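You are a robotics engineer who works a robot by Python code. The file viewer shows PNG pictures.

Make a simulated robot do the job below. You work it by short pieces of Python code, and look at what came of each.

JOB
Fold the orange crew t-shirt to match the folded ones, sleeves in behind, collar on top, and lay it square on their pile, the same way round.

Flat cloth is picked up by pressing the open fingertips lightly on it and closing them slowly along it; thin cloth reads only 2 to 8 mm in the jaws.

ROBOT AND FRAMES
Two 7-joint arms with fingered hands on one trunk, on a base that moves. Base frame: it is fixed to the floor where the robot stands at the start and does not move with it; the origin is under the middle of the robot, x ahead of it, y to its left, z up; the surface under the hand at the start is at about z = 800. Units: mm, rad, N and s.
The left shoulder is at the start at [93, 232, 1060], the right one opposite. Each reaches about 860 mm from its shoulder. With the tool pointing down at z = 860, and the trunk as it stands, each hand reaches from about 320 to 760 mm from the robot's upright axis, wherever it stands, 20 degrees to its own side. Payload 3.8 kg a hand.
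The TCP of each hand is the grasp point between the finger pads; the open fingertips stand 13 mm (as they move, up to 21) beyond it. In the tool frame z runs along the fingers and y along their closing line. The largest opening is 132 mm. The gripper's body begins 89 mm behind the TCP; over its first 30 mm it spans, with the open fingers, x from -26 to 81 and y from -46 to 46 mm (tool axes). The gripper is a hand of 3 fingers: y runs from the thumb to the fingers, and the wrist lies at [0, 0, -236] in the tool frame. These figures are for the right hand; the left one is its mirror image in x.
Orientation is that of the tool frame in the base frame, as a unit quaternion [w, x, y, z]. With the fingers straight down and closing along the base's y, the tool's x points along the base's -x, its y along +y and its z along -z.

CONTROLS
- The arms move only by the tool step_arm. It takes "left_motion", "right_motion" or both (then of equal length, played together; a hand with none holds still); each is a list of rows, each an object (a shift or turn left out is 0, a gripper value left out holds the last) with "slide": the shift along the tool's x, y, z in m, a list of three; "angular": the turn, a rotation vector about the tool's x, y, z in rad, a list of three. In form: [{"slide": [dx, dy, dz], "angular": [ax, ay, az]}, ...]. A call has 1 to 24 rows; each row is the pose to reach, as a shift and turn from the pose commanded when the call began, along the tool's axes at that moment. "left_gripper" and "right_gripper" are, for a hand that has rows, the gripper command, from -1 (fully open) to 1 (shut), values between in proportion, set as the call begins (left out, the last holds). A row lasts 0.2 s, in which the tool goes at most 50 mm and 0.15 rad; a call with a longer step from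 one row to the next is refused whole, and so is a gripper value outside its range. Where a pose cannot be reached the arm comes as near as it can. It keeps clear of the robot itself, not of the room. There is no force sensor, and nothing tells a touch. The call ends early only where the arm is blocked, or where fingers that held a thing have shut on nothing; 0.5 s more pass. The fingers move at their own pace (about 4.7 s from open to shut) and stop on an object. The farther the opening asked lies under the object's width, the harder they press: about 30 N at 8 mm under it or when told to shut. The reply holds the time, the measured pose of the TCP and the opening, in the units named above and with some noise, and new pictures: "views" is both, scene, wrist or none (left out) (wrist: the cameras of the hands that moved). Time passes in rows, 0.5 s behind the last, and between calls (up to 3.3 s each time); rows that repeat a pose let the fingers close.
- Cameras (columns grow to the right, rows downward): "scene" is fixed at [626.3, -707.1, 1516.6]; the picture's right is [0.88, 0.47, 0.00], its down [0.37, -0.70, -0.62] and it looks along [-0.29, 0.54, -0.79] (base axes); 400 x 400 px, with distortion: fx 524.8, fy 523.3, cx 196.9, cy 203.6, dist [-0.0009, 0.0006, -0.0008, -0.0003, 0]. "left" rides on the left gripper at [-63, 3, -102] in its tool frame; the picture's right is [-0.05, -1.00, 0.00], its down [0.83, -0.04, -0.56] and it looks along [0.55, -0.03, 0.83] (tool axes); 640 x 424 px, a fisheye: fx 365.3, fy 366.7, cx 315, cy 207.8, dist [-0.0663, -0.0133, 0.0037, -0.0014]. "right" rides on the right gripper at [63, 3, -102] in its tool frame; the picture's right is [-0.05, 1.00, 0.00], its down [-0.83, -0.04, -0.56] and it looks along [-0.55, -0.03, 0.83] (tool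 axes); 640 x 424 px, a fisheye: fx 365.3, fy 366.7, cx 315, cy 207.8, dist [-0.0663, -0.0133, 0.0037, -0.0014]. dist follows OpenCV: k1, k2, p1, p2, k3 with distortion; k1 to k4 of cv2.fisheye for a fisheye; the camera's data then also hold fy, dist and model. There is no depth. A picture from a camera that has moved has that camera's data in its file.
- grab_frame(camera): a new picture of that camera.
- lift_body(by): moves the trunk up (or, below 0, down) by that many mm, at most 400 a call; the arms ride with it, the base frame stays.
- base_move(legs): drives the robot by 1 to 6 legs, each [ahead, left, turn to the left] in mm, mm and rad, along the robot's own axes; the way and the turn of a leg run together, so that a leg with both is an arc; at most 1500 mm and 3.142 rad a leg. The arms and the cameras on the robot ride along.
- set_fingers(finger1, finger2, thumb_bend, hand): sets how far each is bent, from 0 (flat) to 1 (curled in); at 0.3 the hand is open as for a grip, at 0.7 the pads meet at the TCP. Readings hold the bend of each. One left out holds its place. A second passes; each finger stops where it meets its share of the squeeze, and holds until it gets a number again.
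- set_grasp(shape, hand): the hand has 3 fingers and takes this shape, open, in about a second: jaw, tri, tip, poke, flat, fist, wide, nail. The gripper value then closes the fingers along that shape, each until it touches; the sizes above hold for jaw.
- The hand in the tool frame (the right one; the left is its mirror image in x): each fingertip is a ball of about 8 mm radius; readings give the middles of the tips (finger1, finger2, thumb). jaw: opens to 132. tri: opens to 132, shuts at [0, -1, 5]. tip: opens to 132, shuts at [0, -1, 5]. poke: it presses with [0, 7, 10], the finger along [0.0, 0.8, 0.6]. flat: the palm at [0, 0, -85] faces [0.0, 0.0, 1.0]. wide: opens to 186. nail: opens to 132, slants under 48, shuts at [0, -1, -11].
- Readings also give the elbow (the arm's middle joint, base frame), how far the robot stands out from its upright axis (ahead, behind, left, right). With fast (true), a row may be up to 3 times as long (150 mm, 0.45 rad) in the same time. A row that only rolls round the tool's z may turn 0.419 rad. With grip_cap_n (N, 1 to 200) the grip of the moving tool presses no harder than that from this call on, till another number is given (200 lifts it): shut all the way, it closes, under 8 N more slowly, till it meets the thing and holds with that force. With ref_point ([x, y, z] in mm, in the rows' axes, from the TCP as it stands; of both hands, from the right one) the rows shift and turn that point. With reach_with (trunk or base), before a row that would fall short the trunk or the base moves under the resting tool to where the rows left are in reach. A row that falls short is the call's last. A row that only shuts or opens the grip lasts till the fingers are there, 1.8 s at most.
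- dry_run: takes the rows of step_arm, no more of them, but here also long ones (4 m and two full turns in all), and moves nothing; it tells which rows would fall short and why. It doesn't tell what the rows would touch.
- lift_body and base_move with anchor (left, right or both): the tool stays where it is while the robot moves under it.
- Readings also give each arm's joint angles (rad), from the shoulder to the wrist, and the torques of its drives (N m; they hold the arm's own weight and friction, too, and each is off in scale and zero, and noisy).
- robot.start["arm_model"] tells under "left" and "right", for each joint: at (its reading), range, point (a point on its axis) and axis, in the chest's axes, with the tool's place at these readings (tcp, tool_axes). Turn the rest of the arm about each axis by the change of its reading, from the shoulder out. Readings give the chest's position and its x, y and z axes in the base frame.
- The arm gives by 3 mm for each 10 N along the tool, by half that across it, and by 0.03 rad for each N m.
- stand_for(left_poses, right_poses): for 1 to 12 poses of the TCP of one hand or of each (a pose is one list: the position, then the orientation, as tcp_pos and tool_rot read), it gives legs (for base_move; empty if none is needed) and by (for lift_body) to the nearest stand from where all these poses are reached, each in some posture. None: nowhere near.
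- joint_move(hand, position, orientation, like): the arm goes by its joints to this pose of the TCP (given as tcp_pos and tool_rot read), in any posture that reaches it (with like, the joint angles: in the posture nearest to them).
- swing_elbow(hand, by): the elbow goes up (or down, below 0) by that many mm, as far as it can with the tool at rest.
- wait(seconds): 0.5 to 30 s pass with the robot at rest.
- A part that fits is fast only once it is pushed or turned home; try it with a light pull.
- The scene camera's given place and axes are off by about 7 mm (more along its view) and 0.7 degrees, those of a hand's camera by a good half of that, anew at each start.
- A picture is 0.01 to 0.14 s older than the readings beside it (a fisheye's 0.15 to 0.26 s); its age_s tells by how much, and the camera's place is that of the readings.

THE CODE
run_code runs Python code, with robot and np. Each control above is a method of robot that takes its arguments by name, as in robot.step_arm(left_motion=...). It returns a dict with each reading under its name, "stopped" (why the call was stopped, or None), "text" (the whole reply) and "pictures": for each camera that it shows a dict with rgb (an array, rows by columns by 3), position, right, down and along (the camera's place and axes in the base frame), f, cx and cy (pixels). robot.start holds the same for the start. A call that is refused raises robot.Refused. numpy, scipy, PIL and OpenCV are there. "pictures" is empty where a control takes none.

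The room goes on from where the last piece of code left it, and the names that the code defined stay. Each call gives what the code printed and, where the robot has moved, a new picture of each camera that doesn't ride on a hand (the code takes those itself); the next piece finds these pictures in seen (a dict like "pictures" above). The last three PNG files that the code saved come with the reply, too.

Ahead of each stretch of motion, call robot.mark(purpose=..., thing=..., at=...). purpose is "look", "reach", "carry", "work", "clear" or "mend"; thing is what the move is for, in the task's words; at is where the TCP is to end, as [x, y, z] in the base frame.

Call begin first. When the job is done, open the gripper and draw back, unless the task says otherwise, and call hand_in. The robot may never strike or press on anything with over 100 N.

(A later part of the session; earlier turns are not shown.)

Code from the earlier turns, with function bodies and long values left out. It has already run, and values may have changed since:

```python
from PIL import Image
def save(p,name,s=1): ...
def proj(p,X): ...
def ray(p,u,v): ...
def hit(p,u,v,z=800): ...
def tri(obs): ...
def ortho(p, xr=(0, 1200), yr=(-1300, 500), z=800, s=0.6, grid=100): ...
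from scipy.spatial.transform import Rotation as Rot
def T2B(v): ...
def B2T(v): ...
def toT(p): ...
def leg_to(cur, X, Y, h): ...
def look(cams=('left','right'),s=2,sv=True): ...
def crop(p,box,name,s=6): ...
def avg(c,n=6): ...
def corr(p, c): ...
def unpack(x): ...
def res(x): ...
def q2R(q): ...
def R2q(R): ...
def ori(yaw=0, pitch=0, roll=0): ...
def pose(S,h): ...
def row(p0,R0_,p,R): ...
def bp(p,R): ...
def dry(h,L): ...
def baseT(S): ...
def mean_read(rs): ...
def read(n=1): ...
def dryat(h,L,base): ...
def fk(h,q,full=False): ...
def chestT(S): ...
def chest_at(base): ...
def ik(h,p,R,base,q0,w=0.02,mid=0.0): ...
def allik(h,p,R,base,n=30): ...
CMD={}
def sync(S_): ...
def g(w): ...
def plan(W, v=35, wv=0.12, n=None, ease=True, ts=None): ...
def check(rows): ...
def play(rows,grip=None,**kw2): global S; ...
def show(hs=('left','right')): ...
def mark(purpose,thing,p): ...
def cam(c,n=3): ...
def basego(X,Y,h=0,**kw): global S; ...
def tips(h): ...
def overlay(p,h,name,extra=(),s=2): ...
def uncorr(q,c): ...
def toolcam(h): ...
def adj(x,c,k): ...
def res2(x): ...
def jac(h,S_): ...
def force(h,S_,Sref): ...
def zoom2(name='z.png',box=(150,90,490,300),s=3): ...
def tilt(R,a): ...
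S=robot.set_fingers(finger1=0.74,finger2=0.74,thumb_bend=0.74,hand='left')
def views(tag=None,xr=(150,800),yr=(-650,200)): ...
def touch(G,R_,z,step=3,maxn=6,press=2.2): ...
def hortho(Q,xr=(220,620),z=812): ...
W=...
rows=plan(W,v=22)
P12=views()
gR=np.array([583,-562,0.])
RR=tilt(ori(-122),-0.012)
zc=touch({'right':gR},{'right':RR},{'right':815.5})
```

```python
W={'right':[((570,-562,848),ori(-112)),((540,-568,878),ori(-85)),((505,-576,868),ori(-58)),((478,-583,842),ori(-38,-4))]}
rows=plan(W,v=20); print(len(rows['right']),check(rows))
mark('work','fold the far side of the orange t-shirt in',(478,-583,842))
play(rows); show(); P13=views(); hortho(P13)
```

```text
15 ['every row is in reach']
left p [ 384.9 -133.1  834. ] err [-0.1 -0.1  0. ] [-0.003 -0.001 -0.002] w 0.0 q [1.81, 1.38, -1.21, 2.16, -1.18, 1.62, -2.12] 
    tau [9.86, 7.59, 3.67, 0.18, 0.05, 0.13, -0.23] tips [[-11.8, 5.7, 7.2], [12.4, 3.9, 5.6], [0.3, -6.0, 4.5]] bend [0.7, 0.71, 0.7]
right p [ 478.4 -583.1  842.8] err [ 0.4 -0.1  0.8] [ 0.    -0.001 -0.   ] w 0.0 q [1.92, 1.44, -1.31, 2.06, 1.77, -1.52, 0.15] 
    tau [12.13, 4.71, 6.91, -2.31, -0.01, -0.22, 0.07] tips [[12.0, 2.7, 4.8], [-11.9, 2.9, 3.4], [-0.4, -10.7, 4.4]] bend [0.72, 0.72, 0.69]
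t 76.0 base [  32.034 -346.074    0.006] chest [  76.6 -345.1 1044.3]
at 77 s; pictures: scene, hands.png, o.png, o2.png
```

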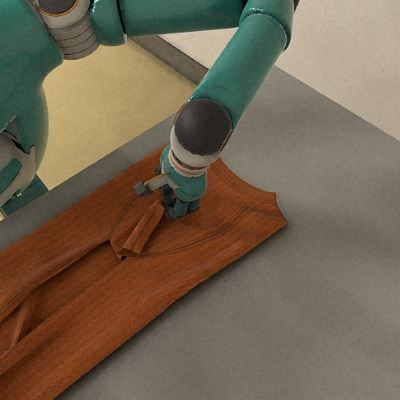

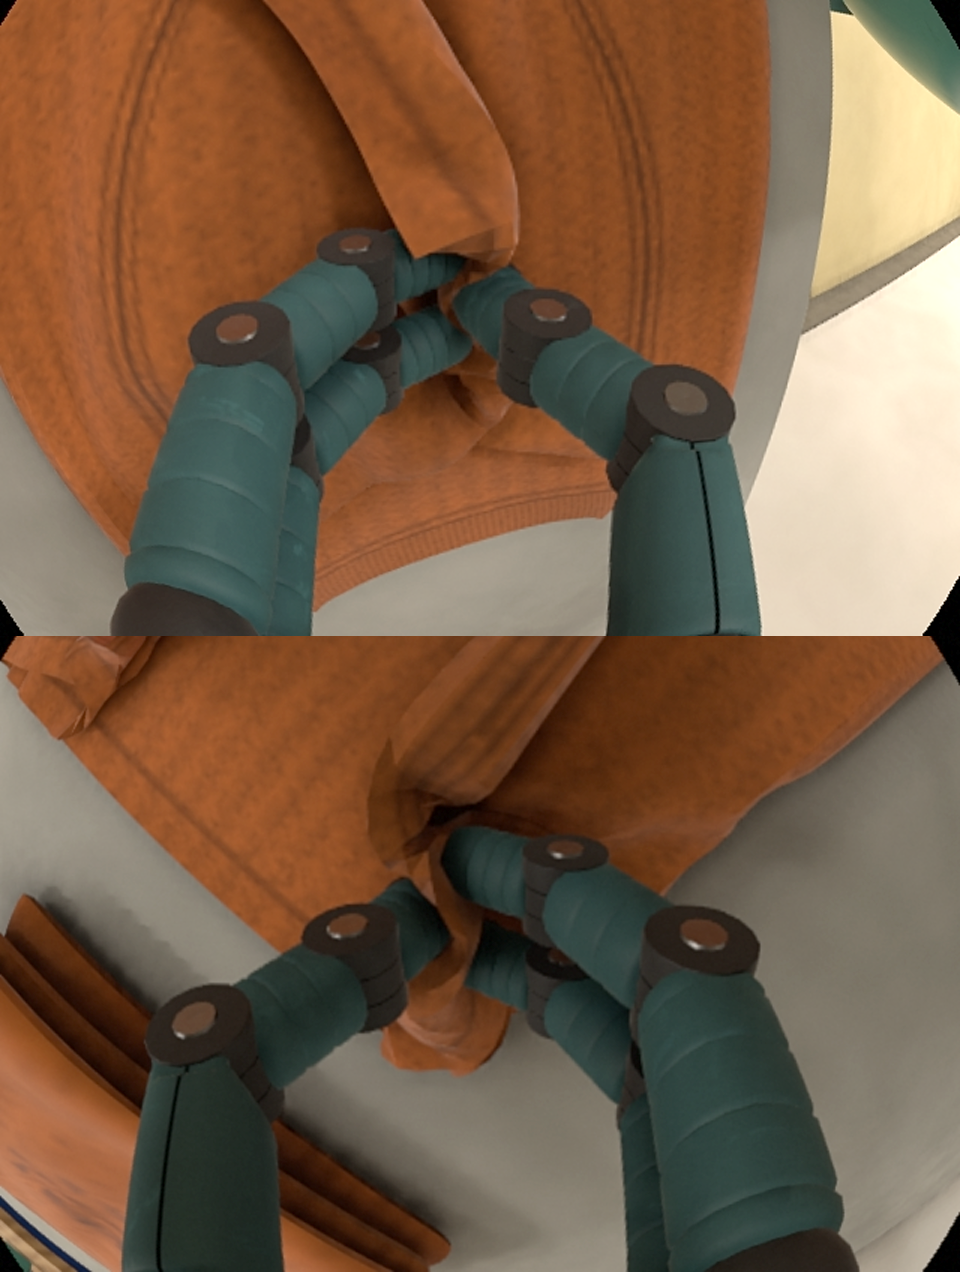

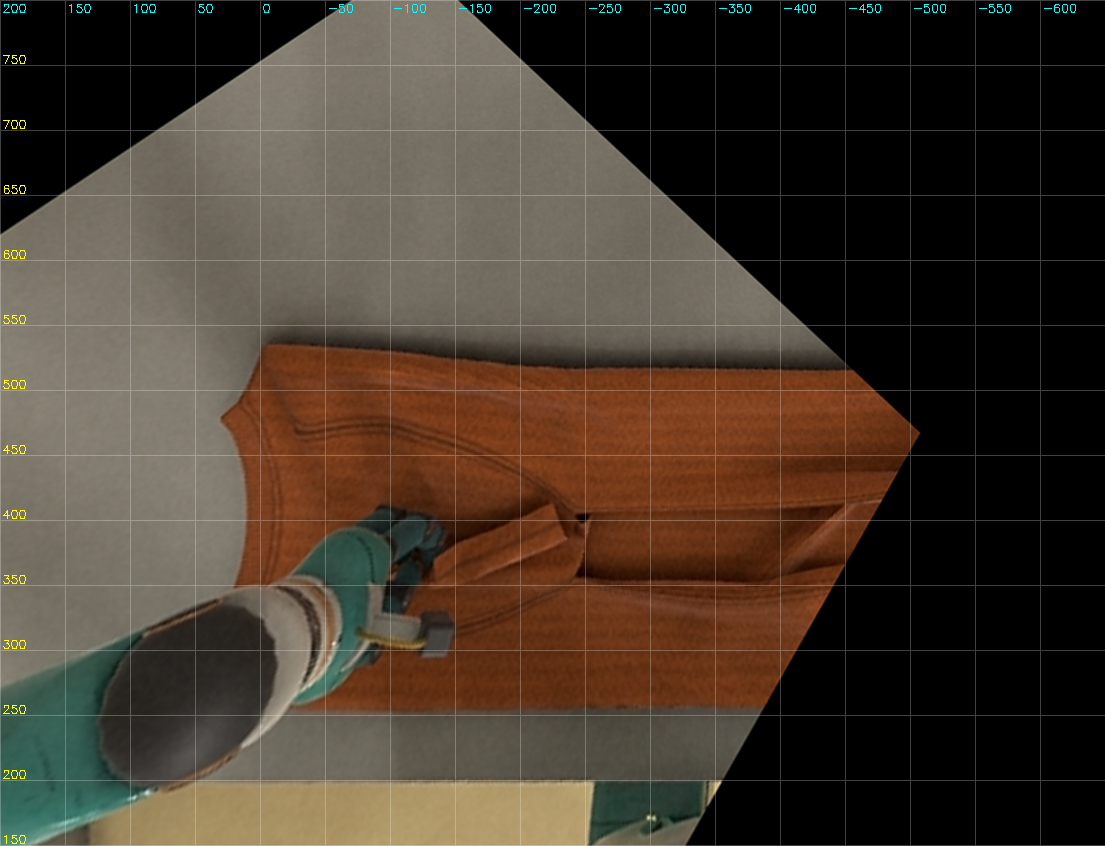

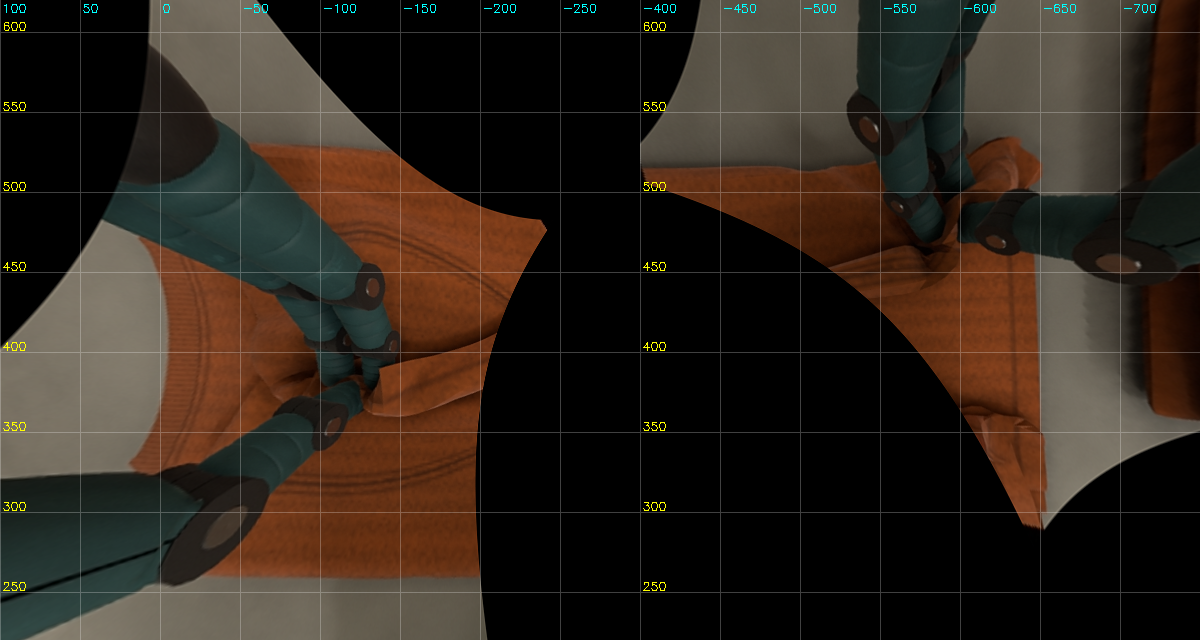

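```python
W={'left':[((445,-137,908),ori(-98,-14)),((525,-140,966),ori(-94,-6)),((462,-140,920),ori(-98,-14)),((408,-140,856),ori(-101,-19))],
   'right':[((505,-575,864),ori(-44,-2)),((543,-570,870),ori(-55)),((522,-570,856),ori(-48,-2)),((503,-571,838),ori(-42,-4))]}
rows=plan(W,v=24); print(len(rows['left']),check(rows))
mark('mend','far side of the orange t-shirt',(408,-140,856))
play(rows); show(); P14=views(); hortho(P14)
```

```text
17 ['every row is in reach']
left p [ 407.7 -140.5  855.5] err [-0.3 -0.5 -0.5] [-0.003  0.005 -0.003] w 0.0 q [1.95, 1.35, -1.3, 2.09, -1.13, 1.64, -2.15] 
    tau [11.32, 7.56, 4.37, -0.11, 0.15, 0.28, -0.29] tips [[-11.8, 5.7, 7.2], [12.4, 3.9, 5.6], [0.3, -6.0, 4.5]] bend [0.7, 0.71, 0.7]
right p [ 503.2 -570.7  838.5] err [0.2 0.3 0.5] [0.003 0.    0.003] w 0.0 q [1.94, 1.36, -1.32, 1.96, 1.76, -1.53, 0.21] 
    tau [12.81, 5.1, 7.13, -2.0, 0.01, 0.02, 0.13] tips [[12.0, 2.7, 4.8], [-11.9, 2.9, 3.4], [-0.4, -10.7, 4.4]] bend [0.72, 0.72, 0.69]
t 83.1 base [  32.034 -346.074    0.006] chest [  77.3 -345.3 1042.3]
at 84 s; pictures: scene, hands.png, o.png, o2.png
```

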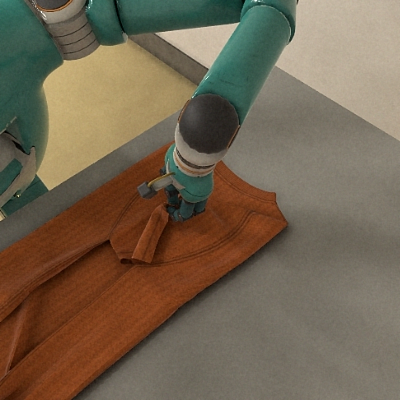

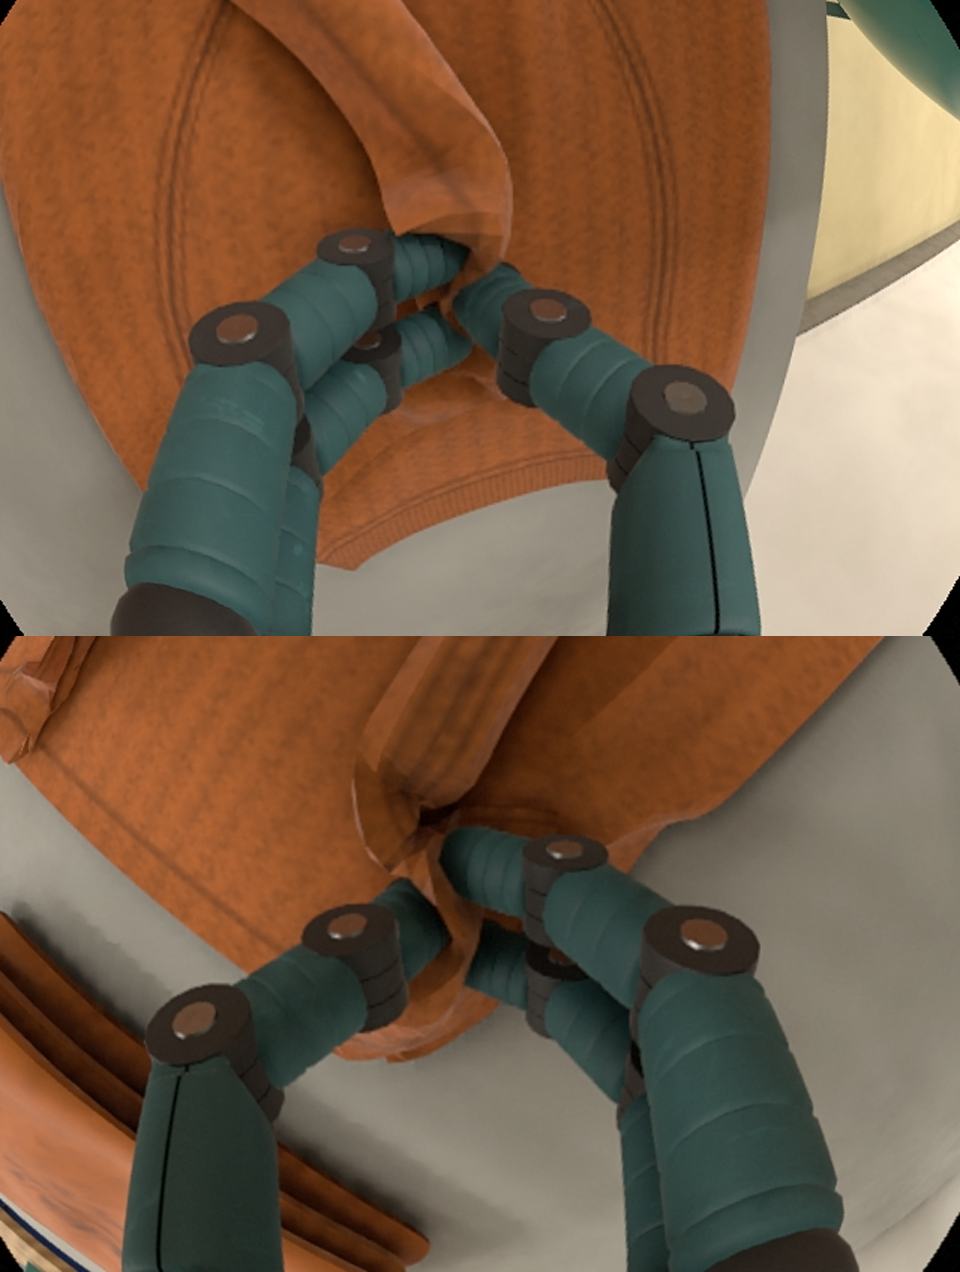

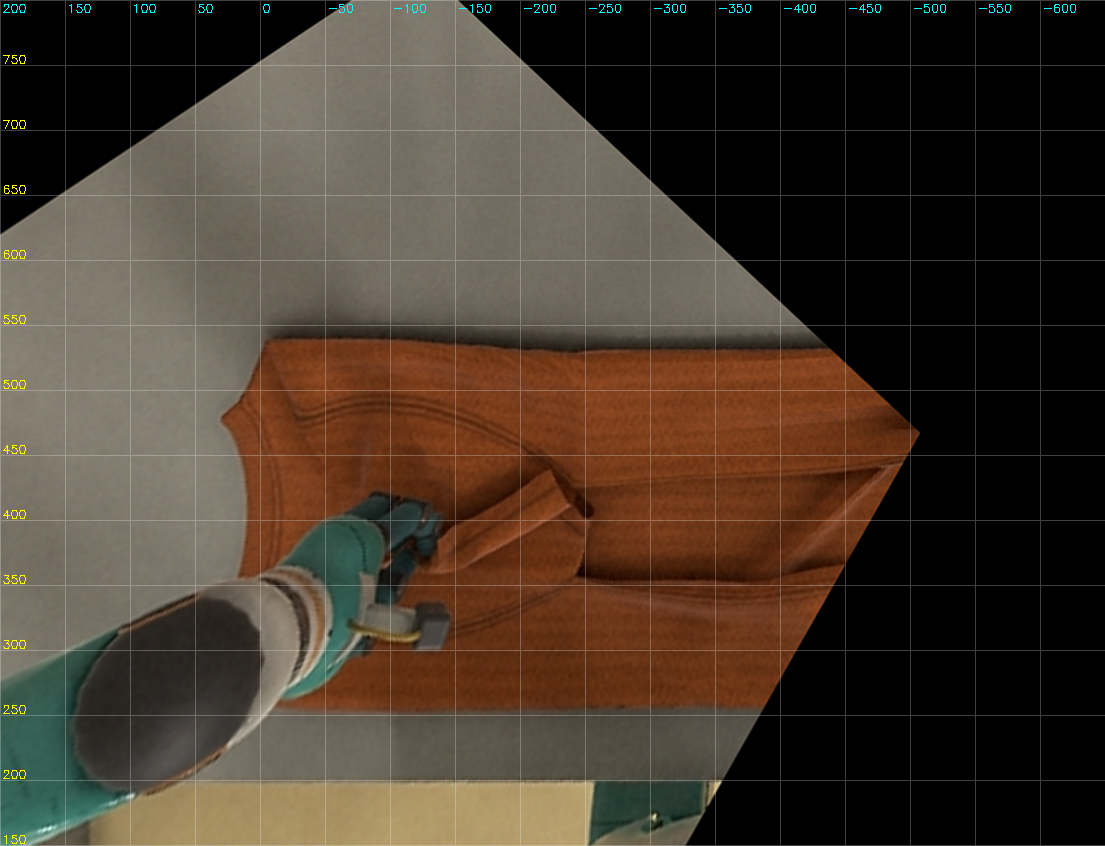

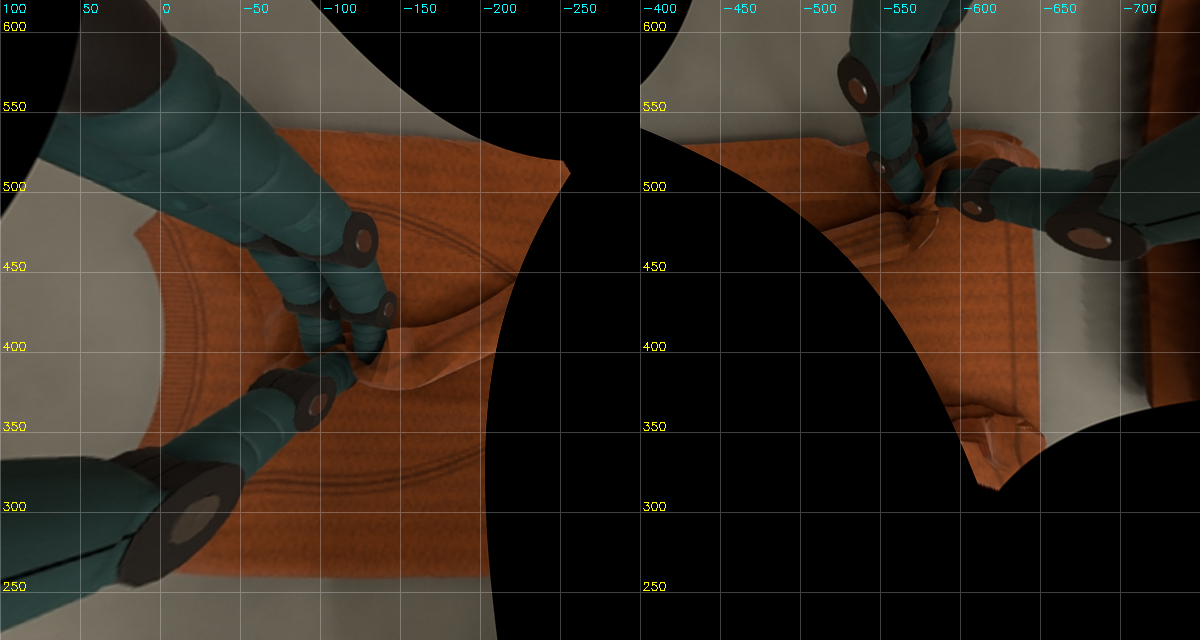

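```python
mark('work','lay the far side of the orange t-shirt down',(396,-140,835))
play(plan({'left':[((396,-140,835),ori(-101,-20))],'right':[((499,-572,830),ori(-42,-4))]},v=12))
mark('clear','let go of the far side of the orange t-shirt',(375,-138,837))
def lean(R,deg):  # tip the hand about its own x: + lowers the two fingers
    return R@Rot.from_euler('x',deg,degrees=True).as_matrix()
play(plan({'left':[((375,-138,837),ori(-98,-21))],'right':[((485,-588,828),lean(ori(-42),6))]},n=9,ease=False),{'left':g(44),'right':g(44)})
P15=views()
W={'left':[((345,-137,838),ori(-95,-25)),((305,-136,842),ori(-93,-29)),((275,-136,852),ori(-92,-32))],
   'right':[((467,-609,828),lean(ori(-42),7)),((445,-634,829),lean(ori(-42),8)),((426,-654,837),lean(ori(-42),9))]}
rows=plan(W,v=12); print(len(rows['left']),check(rows))
```

```text
10 ['every row is in reach']
at 87 s; pictures: scene, hands.png, o.png
```

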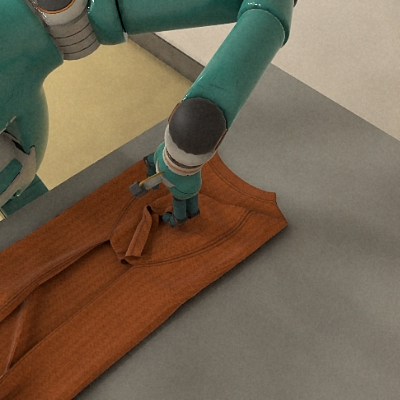

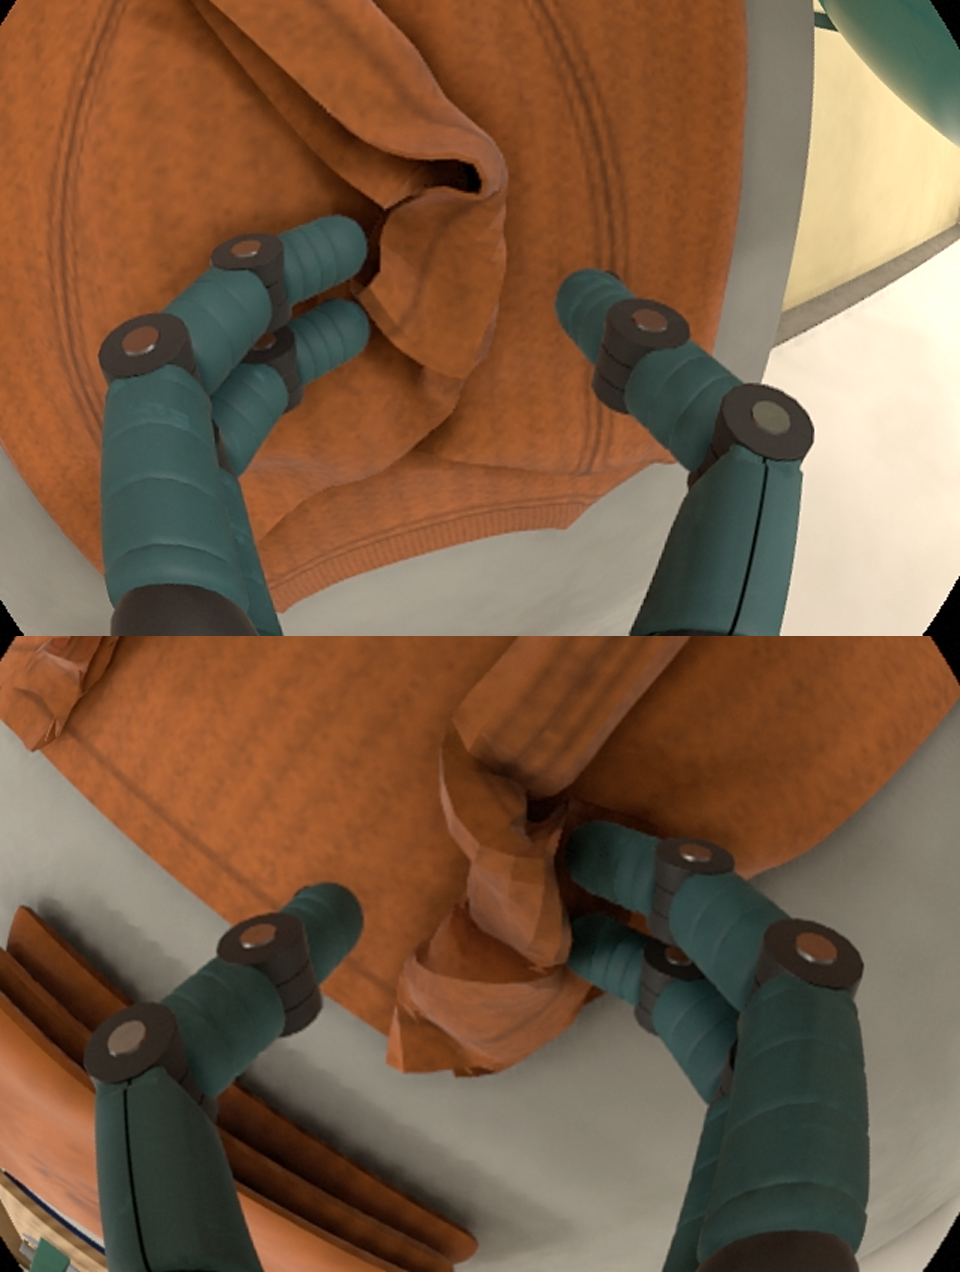

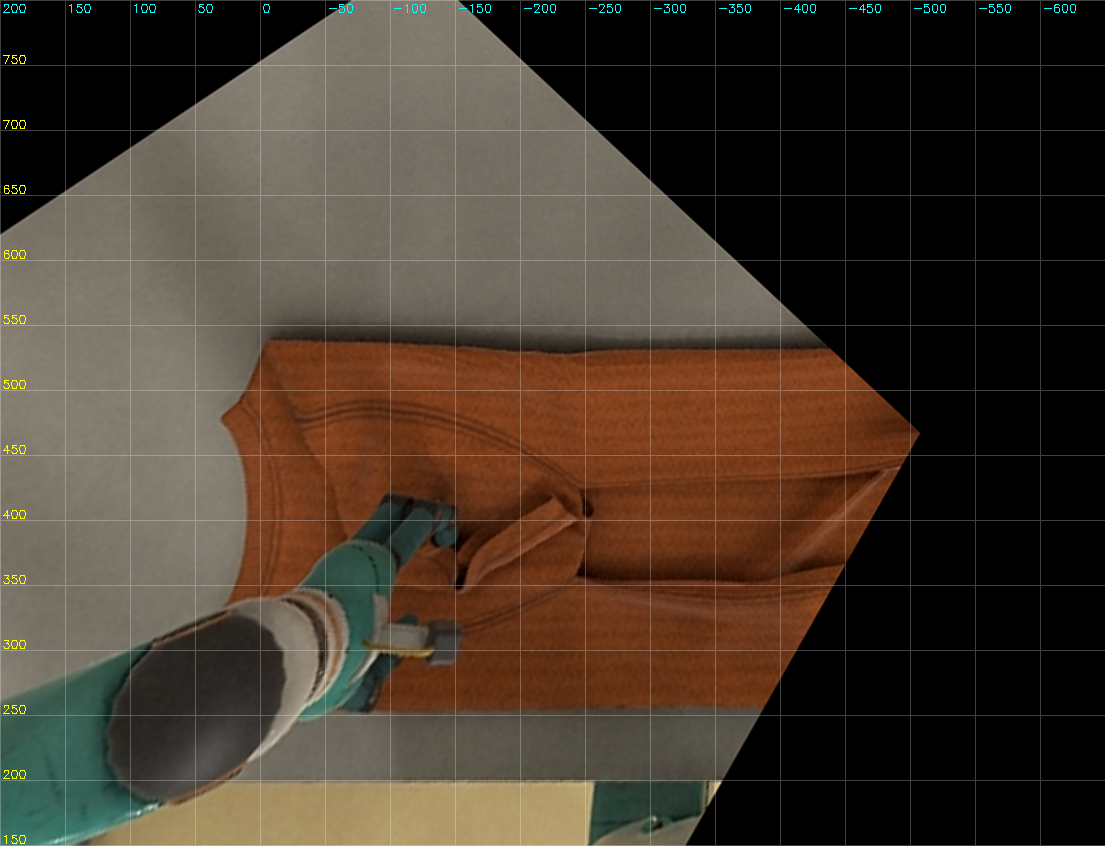

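```python
W={'left':[((345,-144,838),ori(-92,-25)),((308,-152,842),ori(-86,-29)),((280,-157,852),ori(-82,-32))],
   'right':[((467,-609,828),lean(ori(-42),7)),((445,-634,829),lean(ori(-42),8)),((426,-654,837),lean(ori(-42),9))]}
rows=plan(W,v=12); print(len(rows['left']),check(rows))
mark('work','brush the far sleeve and hem corner flat',(280,-157,852))
play(rows); show(); P16=views(); hortho(P16)
```

```text
10 ['every row is in reach']
left p [ 280.6 -157.   852. ] err [ 0.6 -0.   0. ] [-0.003 -0.004 -0.   ] w 44.3 q [1.92, 1.39, -1.34, 2.38, -0.96, 1.52, -1.63] 
    tau [9.95, 7.16, 3.27, 0.69, 0.28, 0.05, -0.23] tips [[-12.7, 30.0, 5.1], [12.3, 30.3, 3.9], [0.0, -30.7, 4.0]] bend [0.57, 0.56, 0.57]
right p [ 426.4 -654.   837.7] err [0.4 0.  0.7] [-0.001 -0.004  0.002] w 44.6 q [1.91, 1.64, -1.36, 2.22, 1.74, -1.57, 0.18] 
    tau [9.92, 4.78, 6.34, -1.67, 0.06, -0.18, 0.09] tips [[12.7, 29.8, 5.3], [-11.5, 29.1, 5.1], [-0.4, -31.2, 3.3]] bend [0.57, 0.57, 0.57]
t 89.9 base [  32.034 -346.074    0.006] chest [  76.6 -345.1 1044.6]
at 90 s; pictures: scene, hands.png, o.png, o2.png
```

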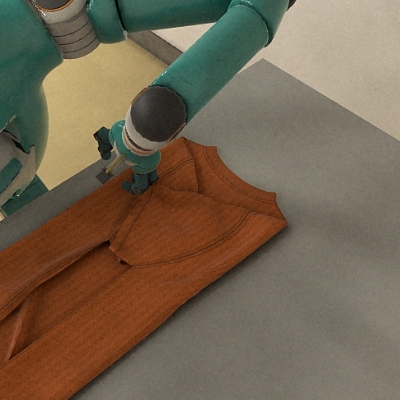

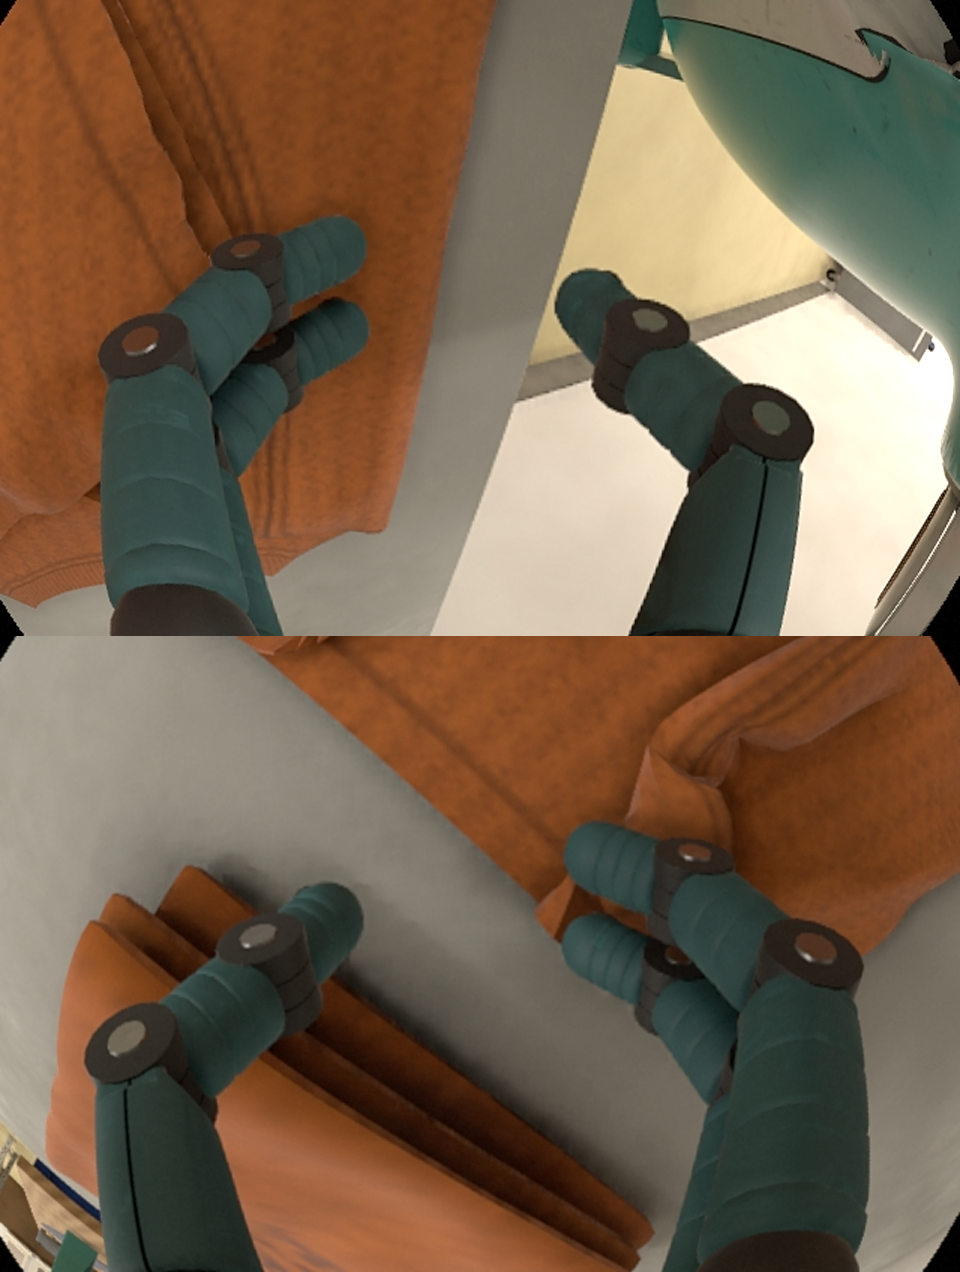

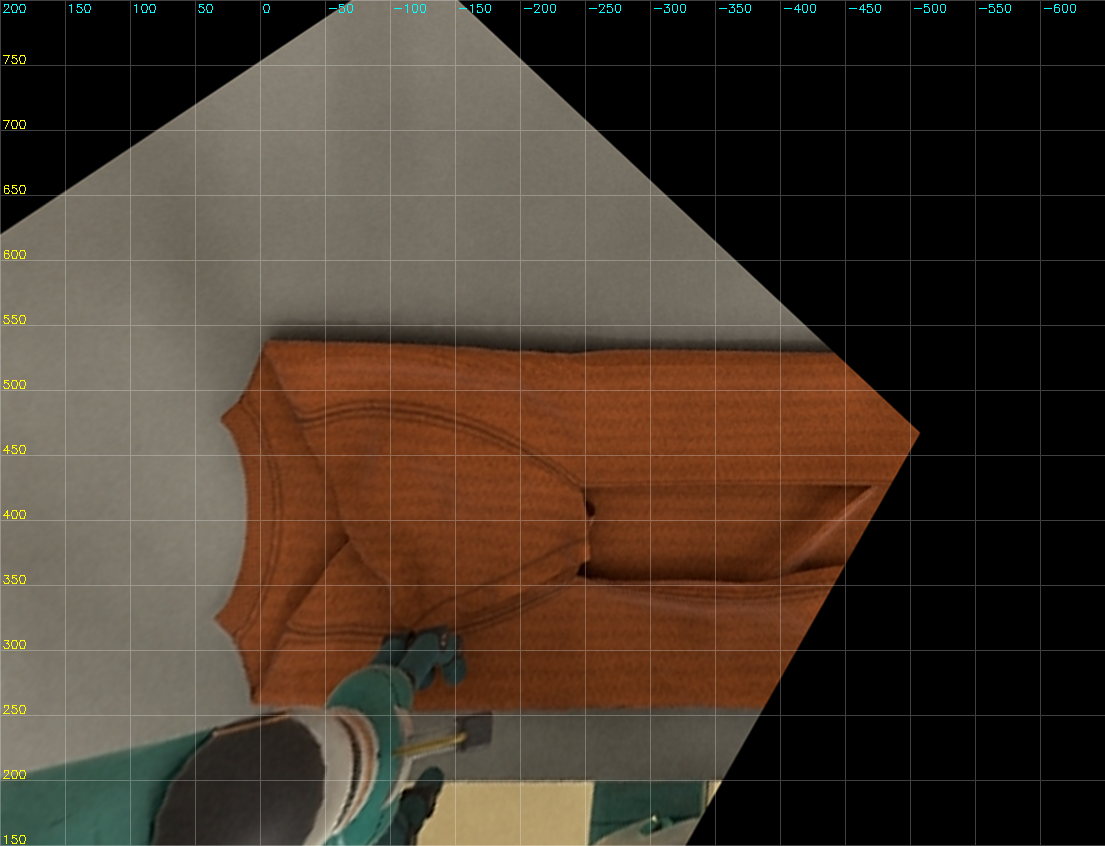

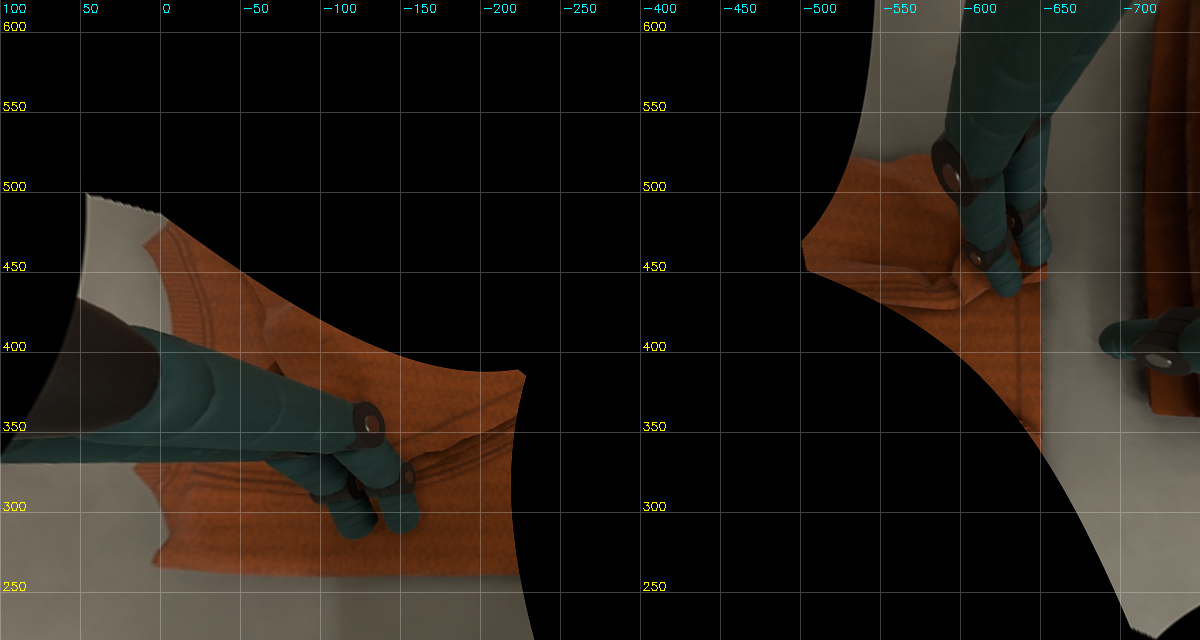

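```python
def dry2(W,base):
    b0=baseT(S); Rz=Rot.from_euler('z',b0[2]-base[2]).as_matrix(); kw={}
    for h,L in W.items():
        kw[h+'_motion']=[row(*CMD[h],Rz@(np.array(p,float)-[base[0],base[1],0])+[b0[0],b0[1],0],Rz@R) for p,R in L]
    t=robot.dry_run(**kw)['text']; return [l[:330] for l in t.split('\n') if 'fingertips' not in l]
def two(pts_,xl=502,xr=297,o=(0,0,0)): return {'left':[((xl,y,z),ori(*o)) for y,z in pts_],'right':[((xr,y,z),ori(*o)) for y,z in pts_]}
for base in [(-80,-520,0),(-50,-520,0),(-80,-500,0),(-60,-440,-0.3),(-60,-400,-0.5),(-30,-380,-0.5)]:
    W=two([(-610,920),(-610,820),(-420,1040),(-230,830),(-170,840)])
    print(base,dry2(W,base))
    for h in W:
        q=np.array(S[h+'_joint angles']); out=[]
        for p,R in W[h]:
            q,e,el=ik(h,p,R,base,q,0.02,0.1); out.append((q.round(1).tolist(),round(e)))
        print('   ',h,out[1],out[2],out[4])
```

```text
(-80, -520, 0) ['right hand would fall short: row 5 (row 5: joint 2 at its end (1 is at the shoulder); short by 31.0 mm and 0.0 rad; no clear posture reaches the last pose from here; it does with the base 71.0 mm ahead and 71.0 to the left and the trunk moved by -150.0; with reach_with the robot looks for a place from which the rows are in reach']
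    left ([2.2, 0.3, -1.6, 0.9, -1.3, 1.4, -0.5], 0) ([2.5, 0.9, -1.6, 1.2, -1.1, 1.7, -0.7], 0) ([2.0, 1.4, -1.5, 1.5, -1.4, 1.5, -1.1], 0)
    right ([2.1, 1.1, -1.5, 2.3, 1.7, -1.4, 0.1], 0) ([2.6, 0.5, -1.2, 1.5, 2.1, -1.7, 0.1], 0) ([2.5, -0.4, -1.6, 0.5, 2.0, -1.4, -0.2], 27)
(-50, -520, 0) ['right hand would fall short: row 5 (row 5: joint 2 at its end (1 is at the shoulder); short by 20.0 mm and 0.0 rad; no clear posture reaches the last pose from here; it does with the base 141.0 mm ahead and 141.0 to the left; with reach_with the robot looks for a place from which the rows are in reach)']
    left ([2.2, 0.4, -1.6, 1.1, -1.3, 1.4, -0.4], 0) ([2.5, 0.9, -1.5, 1.3, -1.1, 1.7, -0.6], 0) ([2.0, 1.5, -1.5, 1.6, -1.4, 1.4, -1.0], 0)
    right ([2.1, 1.0, -1.5, 2.4, 1.6, -1.4, 0.2], 0) ([2.6, 0.5, -1.2, 1.6, 2.1, -1.7, 0.2], 0) ([2.5, -0.4, -1.6, 0.6, 2.0, -1.4, -0.1], 20)
(-80, -500, 0) ['right hand would fall short: row 5 (row 5: joint 2 at its end (1 is at the shoulder); short by 11.0 mm and 0.0 rad; no clear posture reaches the last pose from here; it does with the base 71.0 mm ahead and 71.0 to the left and the trunk moved by -150.0; with reach_with the robot looks for a place from which the rows are in reach']
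    left ([2.2, 0.2, -1.6, 0.8, -1.3, 1.5, -0.6], 0) ([2.5, 0.8, -1.6, 1.1, -1.1, 1.7, -0.7], 0) ([2.0, 1.4, -1.5, 1.5, -1.4, 1.5, -1.0], 0)
    right ([2.1, 1.1, -1.5, 2.3, 1.7, -1.4, 0.1], 0) ([2.6, 0.6, -1.2, 1.6, 2.1, -1.7, 0.1], 0) ([2.5, -0.4, -1.6, 0.5, 2.0, -1.5, -0.2], 12)
(-60, -440, -0.3) ['right hand would fall short: row 5 (row 5: joint 2 at its end (1 is at the shoulder); short by 20.0 mm and 0.0 rad; no clear posture reaches the last pose from here; it does with the base 0.0 mm ahead and 100.0 to the left; with reach_with the robot looks for a place from which the rows are in reach)']
    left ([2.2, 0.6, -1.6, 1.2, -1.3, 1.4, -0.2], 0) ([2.5, 1.2, -1.5, 1.5, -1.1, 1.8, -0.4], 0) ([1.7, 1.8, -1.2, 1.9, -1.4, 1.4, -0.8], 0)
    right ([2.1, 0.9, -1.5, 2.2, 1.7, -1.4, -0.2], 0) ([2.6, 0.4, -1.2, 1.6, 2.1, -1.7, -0.1], 0) ([2.7, -0.4, -1.6, 0.8, 2.1, -1.3, -0.2], 23)
(-60, -400, -0.5) ['right hand would fall short: row 5 (row 5: joint 2 at its end (1 is at the shoulder); short by 32.0 mm and 0.0 rad; no clear posture reaches the last pose from here; it does with the base 0.0 mm ahead and 200.0 to the left; it does with the tool turned by [0.524, 0.087, 0.0] rad about the base axes; with reach_with the robot loo']
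    left ([2.1, 0.8, -1.6, 1.4, -1.4, 1.4, -0.1], 0) ([2.5, 1.4, -1.5, 1.7, -1.1, 1.8, -0.2], 0) ([1.4, 2.1, -1.1, 2.0, -1.3, 1.2, -0.7], 0)
    right ([2.2, 0.8, -1.5, 2.0, 1.7, -1.4, -0.4], 0) ([2.6, 0.3, -1.2, 1.5, 2.1, -1.7, -0.3], 0) ([2.8, -0.4, -1.6, 1.0, 2.2, -1.2, -0.3], 32)
(-30, -380, -0.5) ['every row is in reach']
    left ([2.2, 0.8, -1.6, 1.4, -1.4, 1.4, -0.0], 0) ([2.5, 1.3, -1.4, 1.7, -1.1, 1.8, -0.1], 0) ([1.4, 2.1, -1.0, 2.2, -1.3, 1.2, -0.6], 0)
    right ([2.1, 0.9, -1.5, 2.1, 1.7, -1.4, -0.4], 0) ([2.6, 0.4, -1.1, 1.6, 2.1, -1.7, -0.2], 0) ([2.8, -0.4, -1.6, 1.0, 2.2, -1.2, -0.3], 9)
at 90 s; pictures: scene
```

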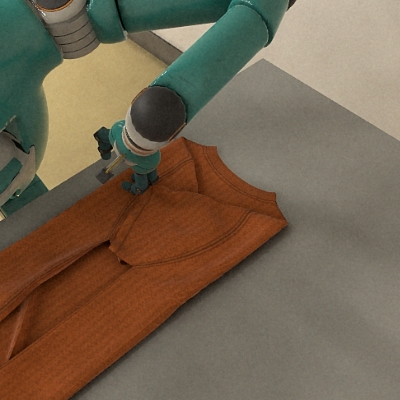

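```python
d=np.array([-75,-505,0])-[*baseT(S)[:2],0]
W={'left':[((380,-220,905),ori(-58,-20)),(np.array([502,-610,905])-d,ori(0))],'right':[((420,-610,885),ori(-28)),(np.array([297,-610,905])-d,ori(0))]}
rows=plan(W,v=38,wv=0.135); print(len(rows['left']),check(rows))
mark('reach','hem corners of the orange t-shirt',(502,-610,905))
if play(rows,{'left':g(48),'right':g(48)}): basego(-75,-505)
show()
P17={c:cam(c) for c in('left','right','scene')}
for h in('left','right'): overlay(P17[h],h,h+'.png')
Image.fromarray(np.hstack([ortho(P17[h],xr=(220,620),yr=(-780,-420),z=808,s=1.8,grid=50) for h in('left','right')])).save('o2.png')
```

```text
14 ['every row is in reach']
stopped None
left p [ 501.3 -608.6  904.7] err [0. 0. 0.] [0. 0. 0.] w 47.7 q [2.37, 0.26, -1.54, 0.74, -1.23, 1.59, -0.6] 
    tau [16.41, 9.69, 2.7, -0.65, -0.15, -0.07, -0.21] tips [[-11.9, 32.3, 5.4], [12.5, 32.0, 5.1], [0.2, -32.2, 4.5]] bend [0.56, 0.56, 0.56]
right p [ 296.6 -607.9  905. ] err [0. 0. 0.] [0. 0. 0.] w 48.0 q [2.15, 1.14, -1.22, 2.26, 1.87, -1.59, 0.05] 
    tau [13.59, 3.19, 6.12, -3.26, -0.01, -0.03, 0.11] tips [[12.0, 31.6, 4.4], [-12.7, 32.3, 5.1], [1.2, -32.7, 3.8]] bend [0.56, 0.56, 0.55]
t 95.5 base [ -74.939 -504.984    0.002] chest [ -30.2 -500.9 1043.9]
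at 96 s; pictures: scene, left.png, right.png, o2.png
```

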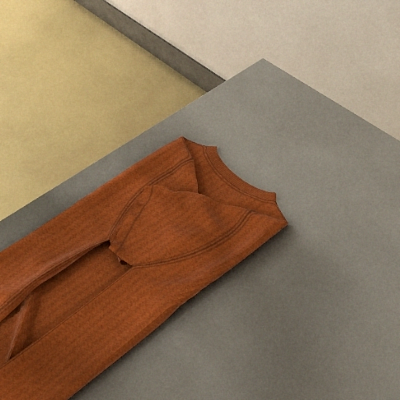

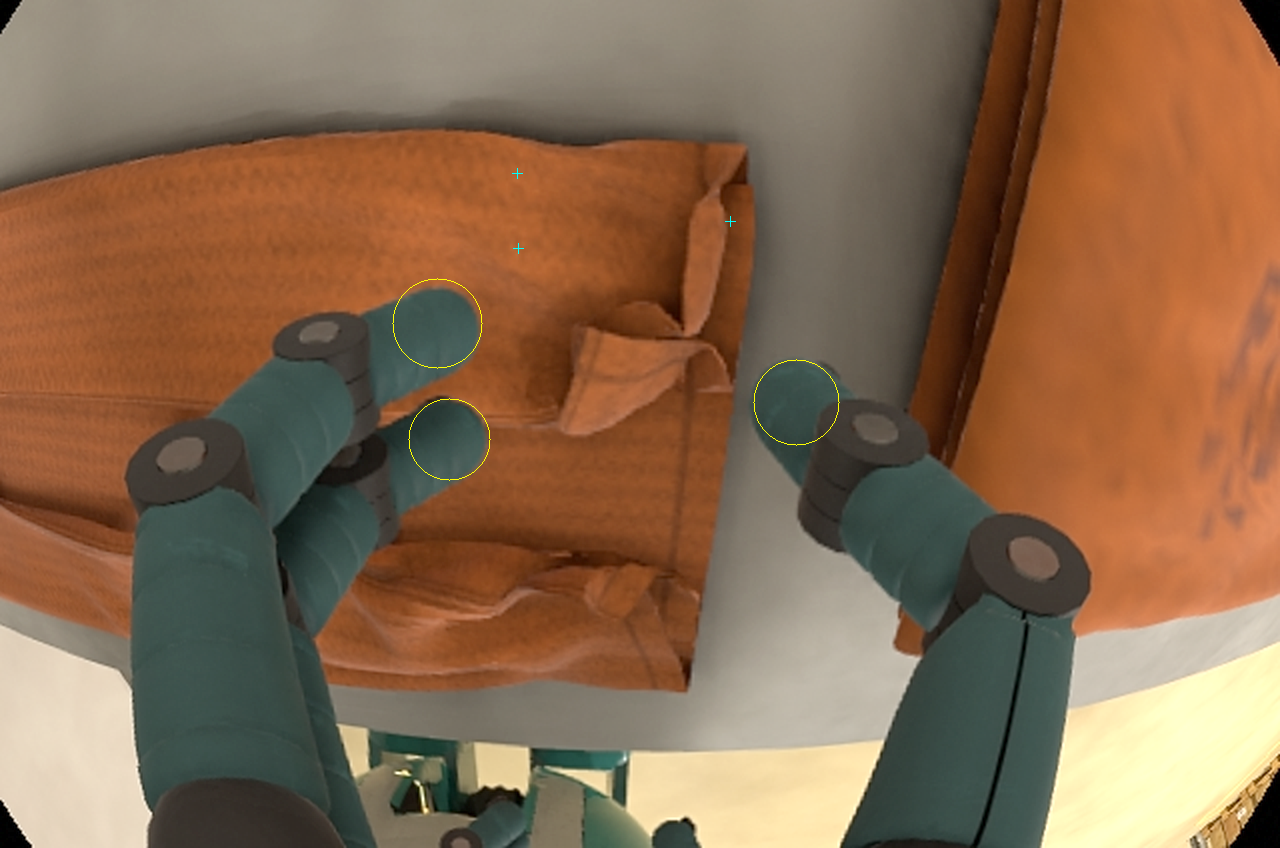

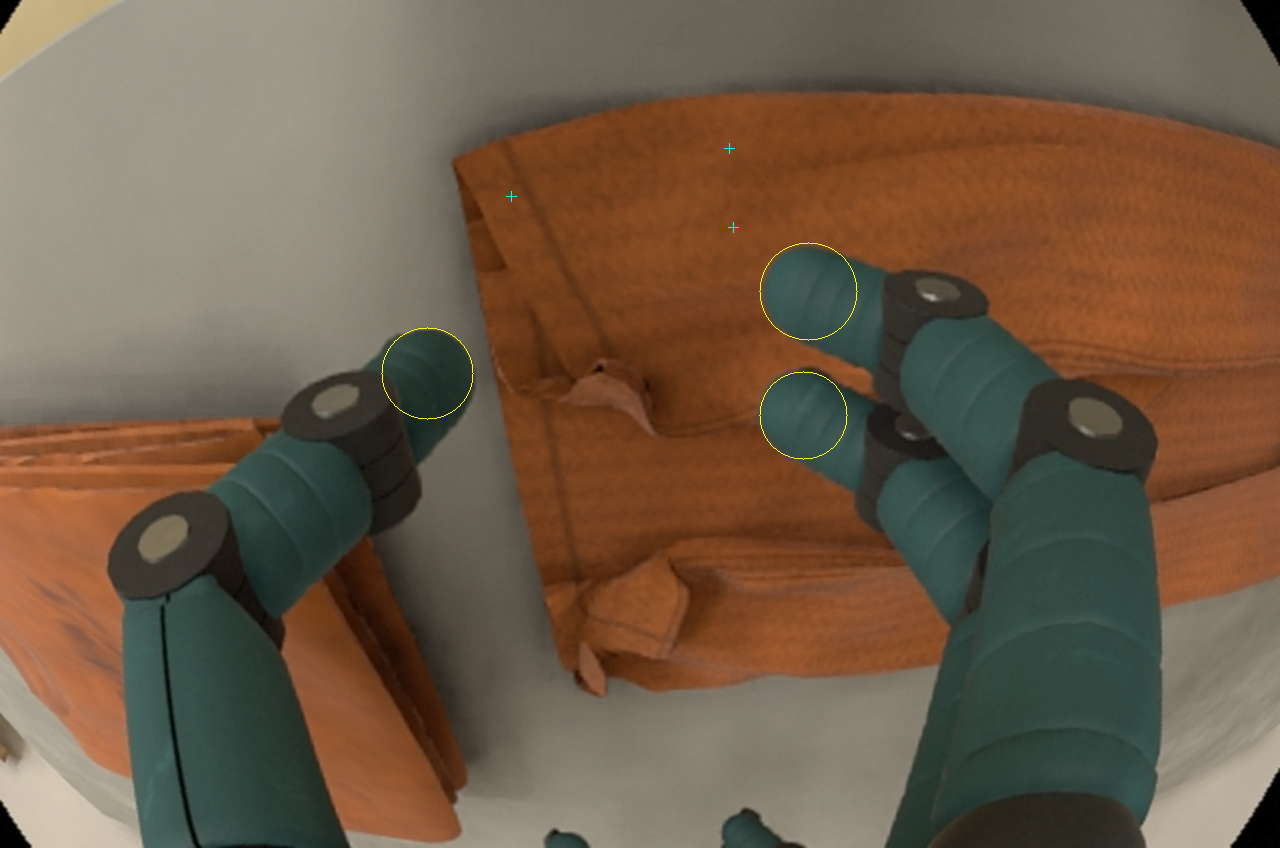

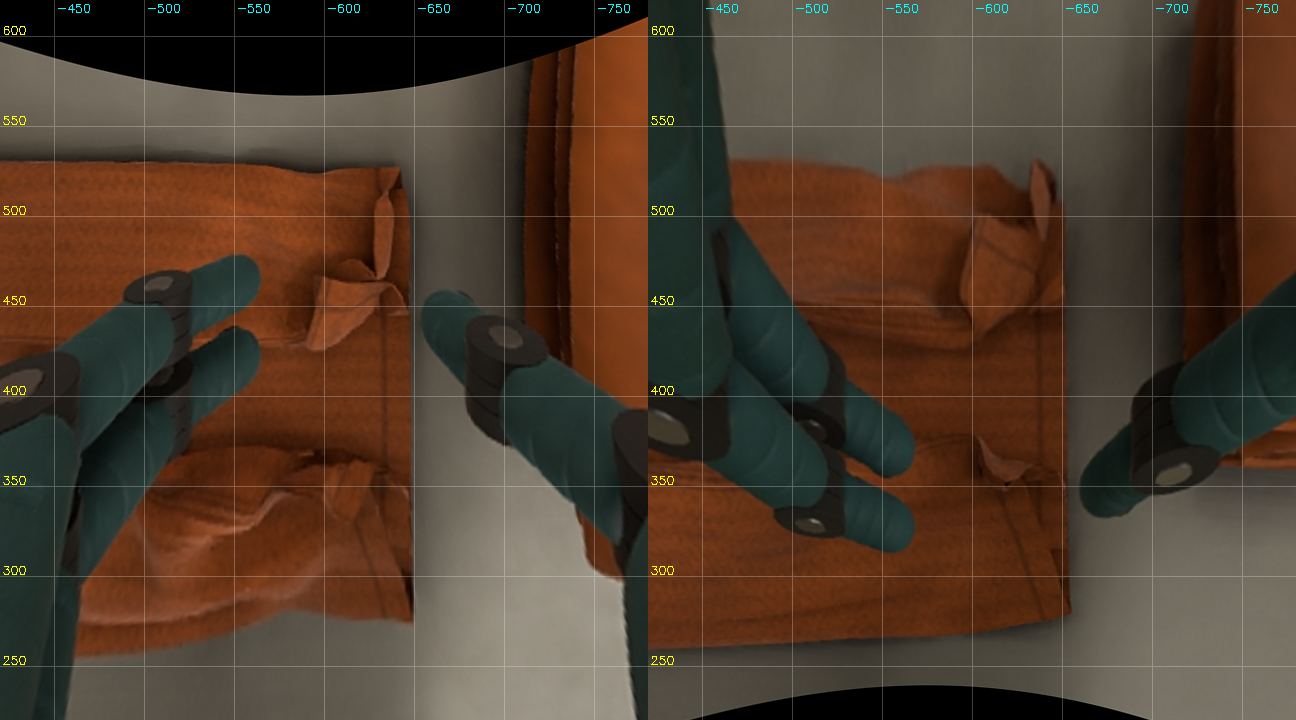

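```python
gL=np.array([499,-604,0.]); gR=np.array([301,-609,0.]); RL=RR=tilt(ori(0),-0.012)
play(plan({'left':[(gL+[0,0,828],RL)],'right':[(gR+[0,0,833],RR)]},v=20)); Sref=S; show()
zc=touch({'left':gL,'right':gR},{'left':RL,'right':RR},{'left':815,'right':820}); print(zc); show(); zoom2()
```

```text
left p [ 498.  -604.6  828. ] err [-1.  -0.6  0. ] [-0.005 -0.003  0.002] w 47.7 q [2.26, 0.26, -1.58, 0.85, -1.29, 1.47, -0.53] 
    tau [16.65, 9.08, 2.67, -0.7, -0.13, -0.21, -0.17] tips [[-11.9, 32.3, 5.4], [12.5, 32.0, 5.1], [0.2, -32.2, 4.5]] bend [0.56, 0.56, 0.56]
right p [ 299.9 -609.8  833.2] err [-1.1 -0.8  0.2] [ 0.004  0.003 -0.001] w 48.0 q [2.0, 1.12, -1.3, 2.29, 1.67, -1.5, 0.05] 
    tau [12.9, 3.82, 6.31, -1.43, -0.1, 0.19, 0.09] tips [[12.0, 31.6, 4.4], [-12.7, 32.3, 5.1], [1.2, -32.7, 3.8]] bend [0.56, 0.56, 0.55]
t 97.1 base [ -75.217 -505.399    0.002] chest [ -30.8 -501.9 1044.1]
0 left cmd 815 meas 815.5 F [0.4 0.  1.1]
0 right cmd 820 meas 820.5 F [ 0.5  0.6 -0.4]
1 left cmd 812 meas 814.3 F [ 0.3 -0.1  2.9]
1 right cmd 817 meas 818.7 F [0.3 0.5 4.6]
{'left': np.float64(814.3000000000002), 'right': np.float64(818.7000000000003)}
left p [ 498.4 -604.5  814.3] err [-0.6 -0.5  2.3] [-0.003 -0.004  0.002] w 47.7 q [2.24, 0.26, -1.59, 0.84, -1.3, 1.45, -0.54] 
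    tau [15.3, 7.82, 2.06, -0.12, -0.24, -0.11, -0.25] tips [[-11.9, 32.3, 5.4], [12.5, 32.0, 5.1], [0.2, -32.2, 4.5]] bend [0.56, 0.56, 0.55]
right p [ 300.  -609.6  818.7] err [-1.  -0.6  1.7] [ 0.002 -0.    -0.001] w 48.4 q [1.96, 1.11, -1.32, 2.29, 1.62, -1.48, 0.06] 
    tau [10.91, 4.56, 5.13, -0.58, -0.14, 0.15, 0.16] tips [[12.0, 31.6, 4.4], [-12.7, 32.3, 5.1], [1.2, -32.7, 3.8]] bend [0.56, 0.55, 0.55]
t 98.6 base [ -75.217 -505.399    0.002] chest [ -31.2 -501.9 1044.2]
at 99 s; pictures: scene, z.png
```

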